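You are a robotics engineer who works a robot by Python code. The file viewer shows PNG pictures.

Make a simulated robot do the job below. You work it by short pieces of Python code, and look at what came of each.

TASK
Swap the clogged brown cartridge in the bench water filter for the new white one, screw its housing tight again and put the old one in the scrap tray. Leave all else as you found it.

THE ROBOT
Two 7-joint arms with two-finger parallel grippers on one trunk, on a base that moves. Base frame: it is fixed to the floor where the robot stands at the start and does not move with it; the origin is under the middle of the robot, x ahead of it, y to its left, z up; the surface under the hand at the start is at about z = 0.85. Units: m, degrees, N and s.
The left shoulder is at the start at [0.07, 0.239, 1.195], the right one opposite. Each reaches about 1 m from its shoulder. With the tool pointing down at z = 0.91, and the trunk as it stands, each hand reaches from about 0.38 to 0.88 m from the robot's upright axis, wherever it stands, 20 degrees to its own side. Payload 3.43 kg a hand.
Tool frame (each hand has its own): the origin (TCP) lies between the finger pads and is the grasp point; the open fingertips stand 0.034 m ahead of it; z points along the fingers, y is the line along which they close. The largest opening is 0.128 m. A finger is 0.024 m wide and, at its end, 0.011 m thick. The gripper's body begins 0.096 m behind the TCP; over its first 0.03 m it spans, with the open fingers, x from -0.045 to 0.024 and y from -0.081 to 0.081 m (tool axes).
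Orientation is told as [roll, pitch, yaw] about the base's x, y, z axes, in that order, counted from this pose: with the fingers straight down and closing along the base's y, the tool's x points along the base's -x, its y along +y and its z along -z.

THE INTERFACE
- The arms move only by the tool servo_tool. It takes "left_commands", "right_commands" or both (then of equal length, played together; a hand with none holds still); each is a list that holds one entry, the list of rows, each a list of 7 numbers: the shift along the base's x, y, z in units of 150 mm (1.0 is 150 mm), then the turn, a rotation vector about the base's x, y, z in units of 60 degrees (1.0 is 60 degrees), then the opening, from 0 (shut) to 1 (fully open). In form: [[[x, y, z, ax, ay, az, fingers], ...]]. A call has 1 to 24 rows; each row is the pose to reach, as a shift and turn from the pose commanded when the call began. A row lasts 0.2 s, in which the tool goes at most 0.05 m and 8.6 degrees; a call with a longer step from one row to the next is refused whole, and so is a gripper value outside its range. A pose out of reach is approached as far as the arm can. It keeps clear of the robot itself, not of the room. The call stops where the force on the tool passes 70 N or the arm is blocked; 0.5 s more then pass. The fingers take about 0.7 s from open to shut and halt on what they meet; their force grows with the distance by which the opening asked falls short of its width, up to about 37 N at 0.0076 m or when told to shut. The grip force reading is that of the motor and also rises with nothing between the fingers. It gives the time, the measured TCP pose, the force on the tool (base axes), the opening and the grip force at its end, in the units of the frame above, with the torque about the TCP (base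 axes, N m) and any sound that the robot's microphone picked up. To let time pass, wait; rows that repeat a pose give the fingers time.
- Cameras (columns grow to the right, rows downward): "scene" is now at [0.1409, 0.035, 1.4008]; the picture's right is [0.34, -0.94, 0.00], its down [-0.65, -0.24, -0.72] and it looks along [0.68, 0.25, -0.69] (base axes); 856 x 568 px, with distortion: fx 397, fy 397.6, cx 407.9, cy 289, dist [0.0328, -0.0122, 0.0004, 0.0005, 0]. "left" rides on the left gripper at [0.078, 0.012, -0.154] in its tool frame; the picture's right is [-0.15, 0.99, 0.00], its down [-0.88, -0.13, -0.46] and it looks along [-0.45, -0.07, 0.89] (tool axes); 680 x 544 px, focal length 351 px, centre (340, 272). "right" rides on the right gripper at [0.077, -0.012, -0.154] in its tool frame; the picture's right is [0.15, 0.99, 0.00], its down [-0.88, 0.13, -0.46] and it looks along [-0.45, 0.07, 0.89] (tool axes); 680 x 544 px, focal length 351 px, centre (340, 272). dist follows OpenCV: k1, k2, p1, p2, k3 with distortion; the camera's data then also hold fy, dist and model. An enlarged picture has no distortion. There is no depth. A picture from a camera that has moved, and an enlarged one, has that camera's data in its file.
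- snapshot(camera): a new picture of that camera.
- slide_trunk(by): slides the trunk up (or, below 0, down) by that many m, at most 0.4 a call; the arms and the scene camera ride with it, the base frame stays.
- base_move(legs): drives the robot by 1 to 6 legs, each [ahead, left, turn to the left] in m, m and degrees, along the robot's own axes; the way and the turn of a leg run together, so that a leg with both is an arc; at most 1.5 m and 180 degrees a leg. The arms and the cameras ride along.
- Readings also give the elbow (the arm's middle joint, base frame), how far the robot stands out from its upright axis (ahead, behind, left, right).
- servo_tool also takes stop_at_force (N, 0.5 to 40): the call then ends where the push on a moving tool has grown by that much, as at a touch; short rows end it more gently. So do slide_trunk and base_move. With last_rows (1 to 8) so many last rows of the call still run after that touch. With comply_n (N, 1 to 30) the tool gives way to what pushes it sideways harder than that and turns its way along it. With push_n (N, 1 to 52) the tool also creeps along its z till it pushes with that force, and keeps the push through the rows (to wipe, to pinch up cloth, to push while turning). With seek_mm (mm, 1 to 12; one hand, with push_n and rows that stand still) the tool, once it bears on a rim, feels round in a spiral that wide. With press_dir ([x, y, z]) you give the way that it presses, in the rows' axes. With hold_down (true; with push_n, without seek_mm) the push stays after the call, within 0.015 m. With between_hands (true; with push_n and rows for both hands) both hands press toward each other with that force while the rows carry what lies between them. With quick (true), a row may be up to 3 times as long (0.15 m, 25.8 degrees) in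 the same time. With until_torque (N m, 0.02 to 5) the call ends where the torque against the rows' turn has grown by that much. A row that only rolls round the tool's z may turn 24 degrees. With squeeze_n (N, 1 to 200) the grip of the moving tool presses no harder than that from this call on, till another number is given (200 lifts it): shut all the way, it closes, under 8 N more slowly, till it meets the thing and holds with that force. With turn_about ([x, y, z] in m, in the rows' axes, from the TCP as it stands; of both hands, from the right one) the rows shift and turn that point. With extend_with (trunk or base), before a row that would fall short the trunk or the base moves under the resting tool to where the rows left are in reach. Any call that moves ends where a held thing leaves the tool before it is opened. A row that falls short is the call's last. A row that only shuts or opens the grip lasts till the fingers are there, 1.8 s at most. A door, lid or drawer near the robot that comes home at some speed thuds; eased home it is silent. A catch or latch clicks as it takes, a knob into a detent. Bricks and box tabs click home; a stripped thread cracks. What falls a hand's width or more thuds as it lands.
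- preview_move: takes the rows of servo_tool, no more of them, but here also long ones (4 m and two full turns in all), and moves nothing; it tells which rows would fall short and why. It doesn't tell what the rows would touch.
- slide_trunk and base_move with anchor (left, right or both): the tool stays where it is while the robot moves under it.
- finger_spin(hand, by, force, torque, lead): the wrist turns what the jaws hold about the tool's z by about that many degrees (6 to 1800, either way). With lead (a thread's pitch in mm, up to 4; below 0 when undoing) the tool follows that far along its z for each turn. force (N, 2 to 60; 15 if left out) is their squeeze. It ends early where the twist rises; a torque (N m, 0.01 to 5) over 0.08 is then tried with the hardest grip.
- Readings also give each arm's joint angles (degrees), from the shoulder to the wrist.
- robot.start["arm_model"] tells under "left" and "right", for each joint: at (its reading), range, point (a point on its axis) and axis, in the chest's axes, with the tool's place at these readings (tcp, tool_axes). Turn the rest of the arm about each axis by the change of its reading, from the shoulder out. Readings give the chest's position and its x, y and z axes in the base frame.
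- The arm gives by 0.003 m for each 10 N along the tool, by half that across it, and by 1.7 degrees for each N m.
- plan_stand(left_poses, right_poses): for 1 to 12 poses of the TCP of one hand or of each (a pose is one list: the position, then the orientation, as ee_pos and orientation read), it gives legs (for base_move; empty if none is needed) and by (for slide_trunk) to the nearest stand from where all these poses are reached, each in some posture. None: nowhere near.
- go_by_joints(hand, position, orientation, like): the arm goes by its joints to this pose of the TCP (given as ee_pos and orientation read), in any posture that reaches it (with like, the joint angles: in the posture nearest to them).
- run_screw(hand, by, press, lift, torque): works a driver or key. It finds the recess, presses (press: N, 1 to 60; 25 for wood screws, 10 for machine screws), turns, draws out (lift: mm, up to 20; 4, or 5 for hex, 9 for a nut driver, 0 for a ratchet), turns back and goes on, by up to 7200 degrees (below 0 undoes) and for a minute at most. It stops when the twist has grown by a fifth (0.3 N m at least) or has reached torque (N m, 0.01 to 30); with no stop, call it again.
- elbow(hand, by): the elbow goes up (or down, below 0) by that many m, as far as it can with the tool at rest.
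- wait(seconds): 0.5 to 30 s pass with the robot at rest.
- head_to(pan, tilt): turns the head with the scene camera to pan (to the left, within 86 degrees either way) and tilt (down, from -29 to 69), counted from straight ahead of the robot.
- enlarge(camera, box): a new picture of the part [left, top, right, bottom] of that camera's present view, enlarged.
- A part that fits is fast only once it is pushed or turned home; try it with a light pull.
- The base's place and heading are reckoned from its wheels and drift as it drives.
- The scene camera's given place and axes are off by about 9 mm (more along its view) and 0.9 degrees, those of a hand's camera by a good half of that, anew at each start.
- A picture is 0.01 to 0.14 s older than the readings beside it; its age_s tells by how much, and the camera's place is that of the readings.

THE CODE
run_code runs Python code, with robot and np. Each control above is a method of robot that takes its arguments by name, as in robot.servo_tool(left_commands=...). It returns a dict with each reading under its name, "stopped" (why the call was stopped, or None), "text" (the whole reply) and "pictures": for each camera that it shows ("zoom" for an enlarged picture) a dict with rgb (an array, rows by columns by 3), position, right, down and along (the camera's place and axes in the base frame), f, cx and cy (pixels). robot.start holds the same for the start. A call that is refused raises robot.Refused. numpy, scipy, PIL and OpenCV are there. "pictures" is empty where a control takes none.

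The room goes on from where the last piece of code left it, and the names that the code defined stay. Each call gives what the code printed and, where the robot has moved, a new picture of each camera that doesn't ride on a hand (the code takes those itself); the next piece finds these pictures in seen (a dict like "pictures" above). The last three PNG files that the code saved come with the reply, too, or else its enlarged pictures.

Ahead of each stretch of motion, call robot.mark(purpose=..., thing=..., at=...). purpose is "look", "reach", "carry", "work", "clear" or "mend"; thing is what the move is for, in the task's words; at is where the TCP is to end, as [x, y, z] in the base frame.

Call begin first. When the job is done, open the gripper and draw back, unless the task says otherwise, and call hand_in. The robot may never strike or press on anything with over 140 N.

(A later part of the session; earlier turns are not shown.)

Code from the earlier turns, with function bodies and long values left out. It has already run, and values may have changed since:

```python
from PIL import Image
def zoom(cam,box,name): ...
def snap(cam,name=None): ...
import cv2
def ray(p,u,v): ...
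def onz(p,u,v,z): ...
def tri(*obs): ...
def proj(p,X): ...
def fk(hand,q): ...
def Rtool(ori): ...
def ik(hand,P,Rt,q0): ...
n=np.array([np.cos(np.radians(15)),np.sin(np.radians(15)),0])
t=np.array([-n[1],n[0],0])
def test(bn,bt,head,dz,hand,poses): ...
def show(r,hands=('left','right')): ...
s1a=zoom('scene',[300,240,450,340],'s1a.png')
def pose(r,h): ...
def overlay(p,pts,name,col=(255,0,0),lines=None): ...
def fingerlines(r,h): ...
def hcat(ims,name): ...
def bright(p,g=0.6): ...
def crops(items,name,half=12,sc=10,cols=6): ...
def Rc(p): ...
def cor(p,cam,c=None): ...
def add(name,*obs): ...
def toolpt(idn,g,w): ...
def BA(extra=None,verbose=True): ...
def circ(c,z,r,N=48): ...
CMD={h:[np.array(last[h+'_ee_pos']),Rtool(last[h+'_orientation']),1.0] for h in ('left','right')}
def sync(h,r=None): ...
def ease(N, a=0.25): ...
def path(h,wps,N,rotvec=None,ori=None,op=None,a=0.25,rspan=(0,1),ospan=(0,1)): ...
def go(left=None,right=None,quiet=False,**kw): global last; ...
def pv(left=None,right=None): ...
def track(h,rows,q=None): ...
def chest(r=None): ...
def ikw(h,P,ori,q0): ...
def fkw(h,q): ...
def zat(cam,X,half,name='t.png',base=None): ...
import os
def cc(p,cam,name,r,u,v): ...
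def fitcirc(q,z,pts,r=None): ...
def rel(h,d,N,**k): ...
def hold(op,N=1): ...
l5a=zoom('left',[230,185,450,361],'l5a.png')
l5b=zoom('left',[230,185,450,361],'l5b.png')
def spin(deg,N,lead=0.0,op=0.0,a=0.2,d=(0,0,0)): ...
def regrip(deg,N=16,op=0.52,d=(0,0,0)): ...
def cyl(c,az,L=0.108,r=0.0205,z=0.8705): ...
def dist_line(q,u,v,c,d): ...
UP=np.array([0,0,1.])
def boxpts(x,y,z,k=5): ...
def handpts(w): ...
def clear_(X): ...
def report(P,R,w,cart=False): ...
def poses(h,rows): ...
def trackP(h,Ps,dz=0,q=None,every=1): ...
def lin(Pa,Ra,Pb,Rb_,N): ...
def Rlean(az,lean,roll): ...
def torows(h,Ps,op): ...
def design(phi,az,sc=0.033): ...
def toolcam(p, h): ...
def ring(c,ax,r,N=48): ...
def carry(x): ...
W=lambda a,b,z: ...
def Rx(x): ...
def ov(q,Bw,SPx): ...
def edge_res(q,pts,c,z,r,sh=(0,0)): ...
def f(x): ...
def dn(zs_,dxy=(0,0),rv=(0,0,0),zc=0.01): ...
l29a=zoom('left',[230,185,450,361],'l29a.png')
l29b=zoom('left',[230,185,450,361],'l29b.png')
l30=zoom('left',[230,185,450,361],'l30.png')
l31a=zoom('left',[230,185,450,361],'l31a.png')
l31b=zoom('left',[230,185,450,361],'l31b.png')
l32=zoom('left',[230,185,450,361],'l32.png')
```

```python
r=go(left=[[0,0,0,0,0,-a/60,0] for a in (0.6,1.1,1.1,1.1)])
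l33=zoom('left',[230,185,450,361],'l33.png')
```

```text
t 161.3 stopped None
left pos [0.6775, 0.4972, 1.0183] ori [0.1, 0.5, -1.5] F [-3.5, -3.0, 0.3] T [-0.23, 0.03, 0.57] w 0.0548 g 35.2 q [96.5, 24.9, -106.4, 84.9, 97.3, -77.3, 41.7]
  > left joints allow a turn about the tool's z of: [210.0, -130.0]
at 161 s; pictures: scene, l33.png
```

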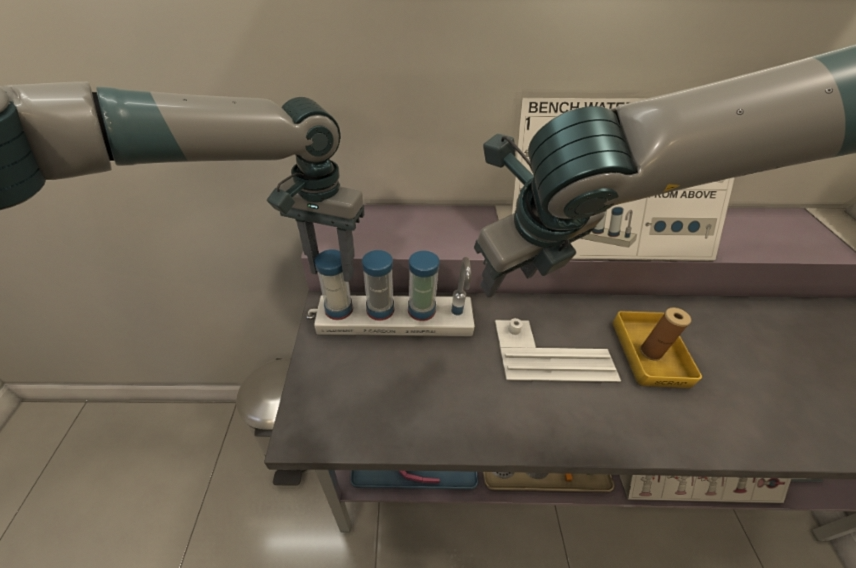

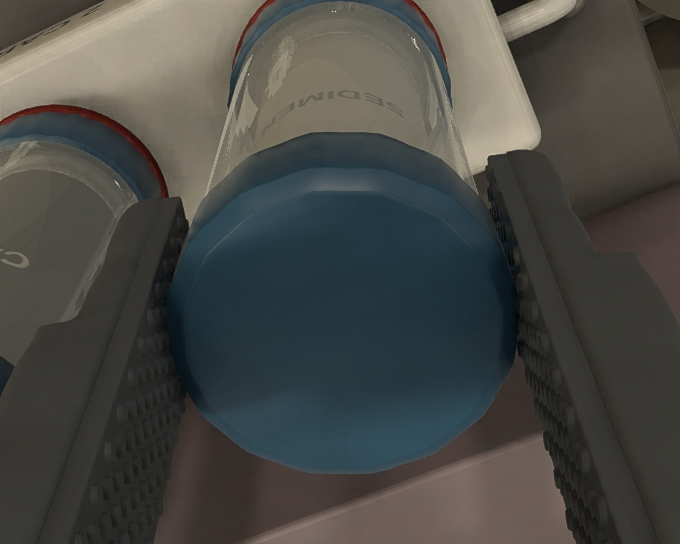

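```python
from scipy.ndimage import map_coordinates, gaussian_filter
def facet_phase(p,zt=None):
    q=toolcam(p,'left');im=p['rgb'].astype(float)
    blue=gaussian_filter((im[...,2]-im[...,0])/(im.sum(2)+10),0.8)
    ang=np.radians(np.arange(130,231,0.5));rs=np.arange(0.024,0.032,0.00002);out=[]
    for a_ in ang:
        X=np.stack([rs*np.cos(a_),rs*np.sin(a_),np.full_like(rs,0.0005)],1);uv=proj(q,X)
        v=map_coordinates(blue,[uv[:,1],uv[:,0]],order=1);th=(v[:20].mean()+v[-20:].mean())/2
        out.append(rs[np.argmax(v<th)])
    out=np.array(out);res={}
    for k in (16,18,20):
        A=np.stack([np.ones_like(ang),np.cos(ang),np.sin(ang),np.cos(2*ang),np.sin(2*ang),np.cos(k*ang),np.sin(k*ang)],1)
        c=np.linalg.lstsq(A,out,rcond=None)[0];res[k]=(round(np.hypot(c[5],c[6])*1e3,3),round(np.degrees(np.arctan2(c[6],c[5]))/k,2))
    return res
for nm,p in (('l29a',l29a),('l29b',l29b),('l30',l30),('l31a',l31a),('l31b',l31b),('l32',l32),('l33',l33),('l5a',l5a),('l5b',l5b)): print(nm,facet_phase(p))
hcat([Image.fromarray(bright(p)['rgb'][110:220,250:440]).resize((570,330),Image.BICUBIC) for p in (l31b,l32,l33)],'o.png')
```

```text
l29a {16: (np.float64(0.159), np.float64(-4.34)), 18: (np.float64(0.134), np.float64(-3.73)), 20: (np.float64(0.017), np.float64(-0.43))}
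l29b {16: (np.float64(0.176), np.float64(-4.39)), 18: (np.float64(0.147), np.float64(-3.88)), 20: (np.float64(0.017), np.float64(-3.12))}
l30 {16: (np.float64(0.165), np.float64(-4.52)), 18: (np.float64(0.134), np.float64(-3.71)), 20: (np.float64(0.019), np.float64(-0.89))}
l31a {16: (np.float64(0.186), np.float64(-3.87)), 18: (np.float64(0.134), np.float64(-3.5)), 20: (np.float64(0.014), np.float64(3.36))}
l31b {16: (np.float64(0.169), np.float64(-1.76)), 18: (np.float64(0.153), np.float64(-1.54)), 20: (np.float64(0.03), np.float64(-0.69))}
l32 {16: (np.float64(0.173), np.float64(-1.89)), 18: (np.float64(0.157), np.float64(-1.62)), 20: (np.float64(0.03), np.float64(-0.71))}
l33 {16: (np.float64(0.176), np.float64(-1.86)), 18: (np.float64(0.158), np.float64(-1.58)), 20: (np.float64(0.031), np.float64(-0.47))}
l5a {16: (np.float64(0.194), np.float64(9.57)), 18: (np.float64(0.13), np.float64(8.45)), 20: (np.float64(0.016), np.float64(-5.87))}
l5b {16: (np.float64(0.179), np.float64(9.37)), 18: (np.float64(0.127), np.float64(8.36)), 20: (np.float64(0.013), np.float64(-7.31))}
at 161 s; pictures: o.png
```

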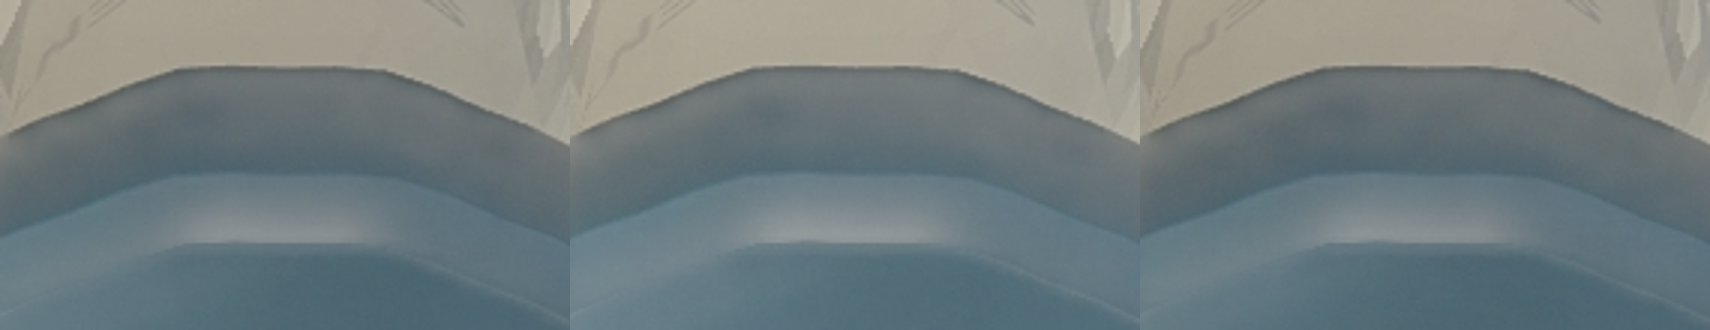

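```python
r=go(left=[[0,0,0,0,0,-a/60,0] for a in (0.7,1.4,2.0,2.0,2.0)])
l34=zoom('left',[230,185,450,361],'l34.png');print(facet_phase(l34))
```

```text
t 162.4 stopped None
left pos [0.6775, 0.4972, 1.0183] ori [0.2, 0.4, -3.0] F [-3.5, -1.6, -0.2] T [-0.04, 0.09, 0.96] w 0.0548 g 35.7 q [96.4, 24.9, -106.3, 85.0, 97.2, -77.3, 40.4]
  > left joints allow a turn about the tool's z of: [210.0, -150.0]
{16: (np.float64(0.176), np.float64(-1.96)), 18: (np.float64(0.153), np.float64(-1.73)), 20: (np.float64(0.025), np.float64(-0.39))}
at 162 s; pictures: scene, l34.png
```

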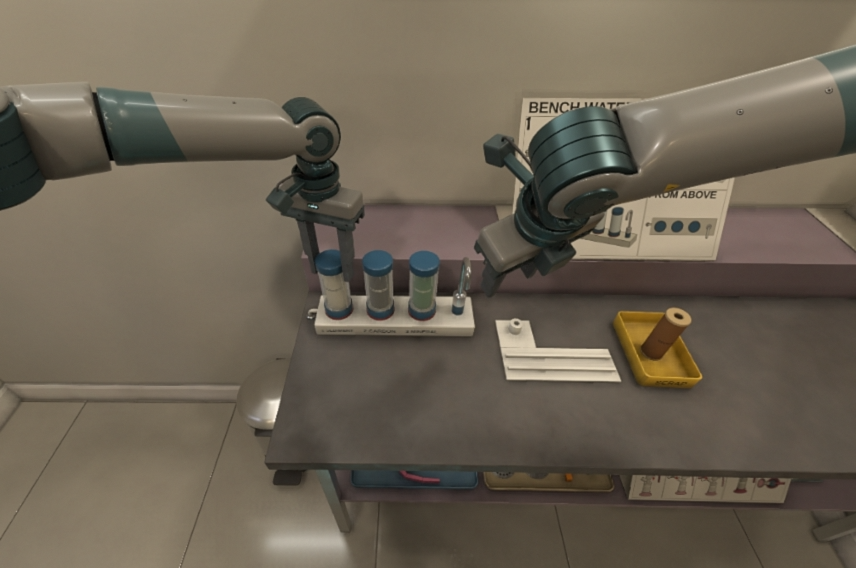

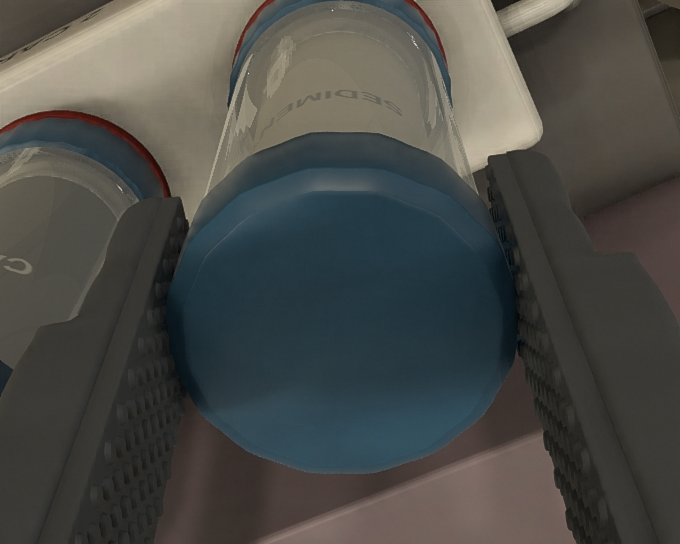

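```python
P0=CMD['left'][0]
robot.mark(purpose='clear',thing='housing',at=[float(x) for x in P0+0.14*UP+0.09*t-0.08*n])
rows=hold(0.54,2)+path('left',[P0+0.075*UP,P0+0.14*UP+0.09*t-0.08*n],10,op=0.54)
for e in rows: e[6]=0.54
go(left=rows)
f1=zoom('scene',[300,240,490,345],'f1.png');f2=zoom('scene',[480,290,720,420],'f2.png');f3=zoom('scene',[300,240,410,335],'f3.png')
```

```text
t 165.6 stopped None
left pos [0.5772, 0.5638, 1.1574] ori [0.0, 0.3, -4.9] F [-0.8, -0.3, -0.5] T [-0.02, 0.0, 0.01] w 0.0697 g 0.1 q [109.8, 40.9, -102.3, 103.3, 104.6, -87.8, 40.6]
  > left joints allow a turn about the tool's z of: [210.0, -140.0]
at 166 s; pictures: scene, f1.png, f2.png, f3.png
```

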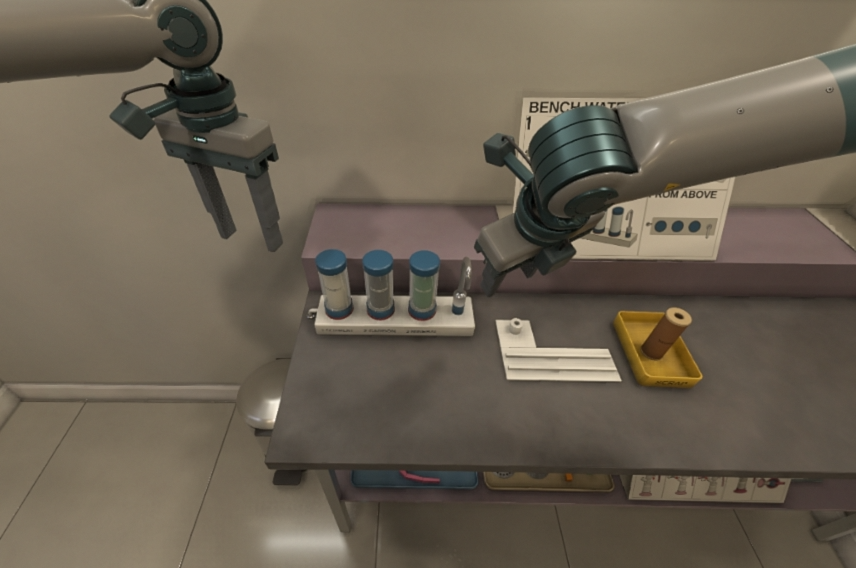

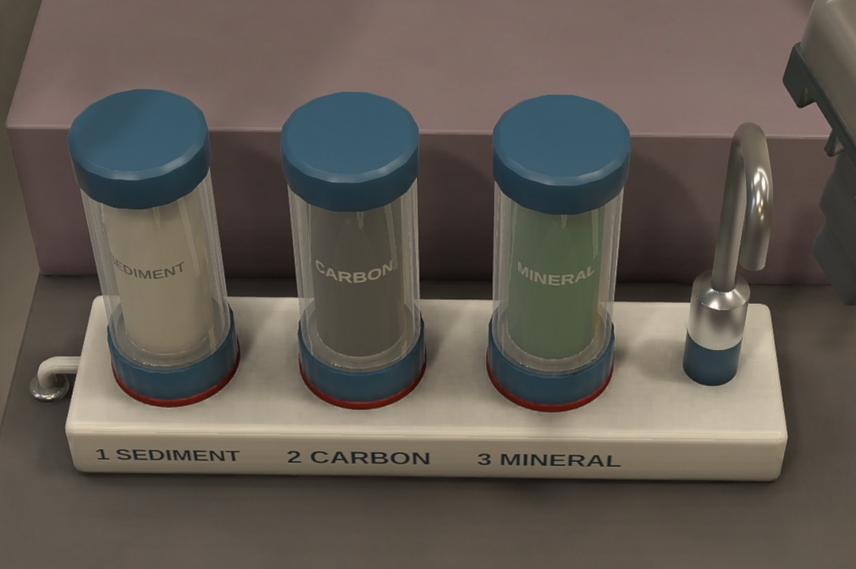

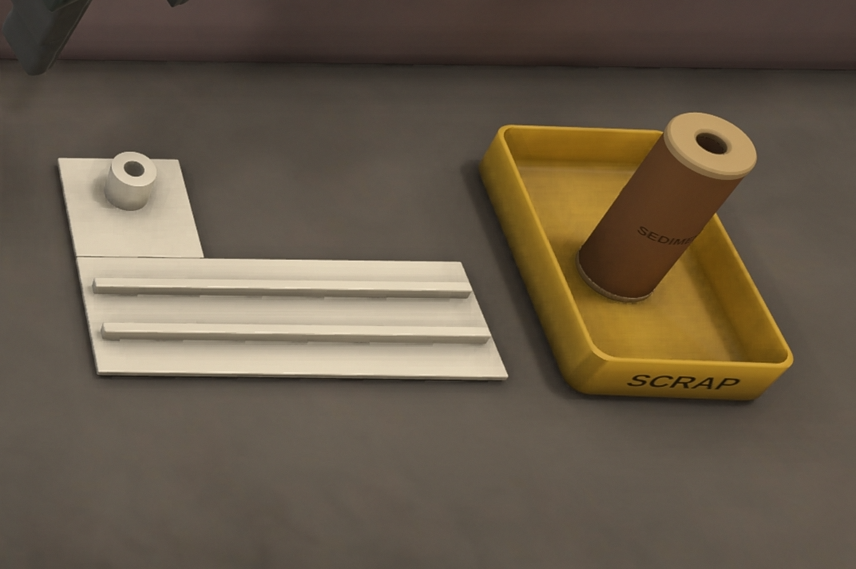

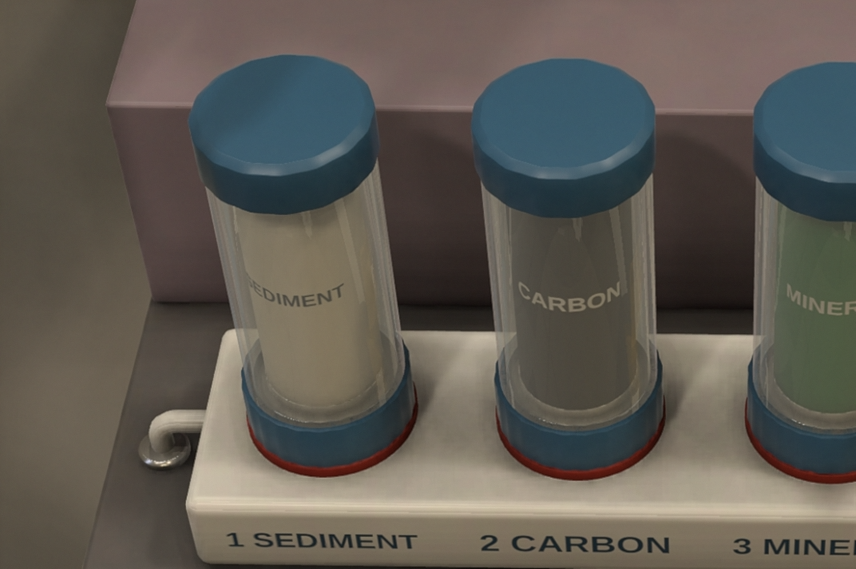

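```python
fin=zoom('scene',[300,240,450,340],'t.png');os.remove('t.png')
A=cv2.cvtColor(s1a['rgb'],cv2.COLOR_RGB2GRAY);B=cv2.cvtColor(fin['rgb'],cv2.COLOR_RGB2GRAY)
for nm,(x0,y0,x1,y1) in dict(cap1=(90,45,285,190),cap2=(355,48,548,195),cap3=(622,52,815,200),collar1=(140,405,320,465),collar2=(378,410,555,470),label=(120,495,800,540)).items():
    m=cv2.matchTemplate(B[y0-20:y1+20,x0-25:x1+25],A[y0:y1,x0:x1],cv2.TM_CCOEFF_NORMED);_,v,_,l=cv2.minMaxLoc(m);print(nm,l[0]-25,l[1]-20,round(v,2))
```

```text
cap1 -9 -3 0.97
cap2 -8 -3 0.99
cap3 -8 -4 0.99
collar1 -7 -2 1.0
collar2 -7 -2 1.0
label -7 -2 0.95
at 166 s; pictures: 240_zoom.png
```

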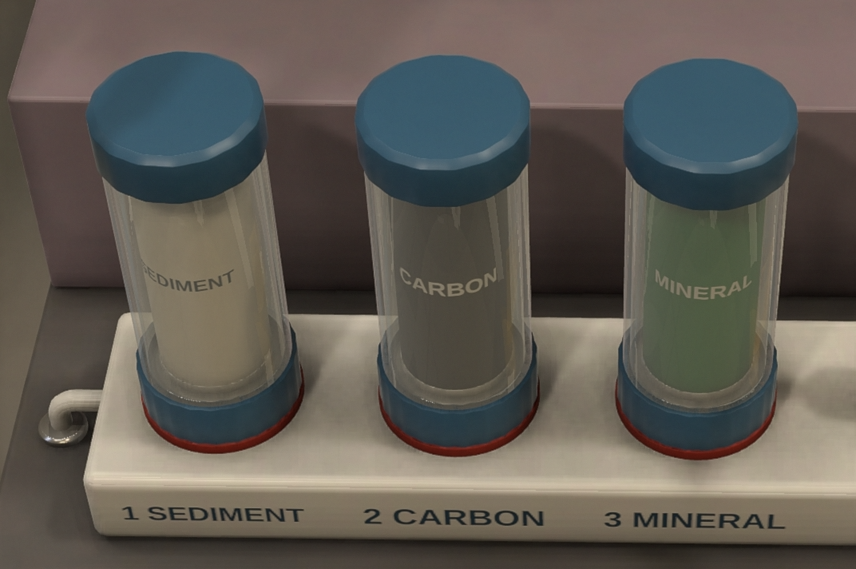

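Request:
hand_in()

```text
Handed in.
```

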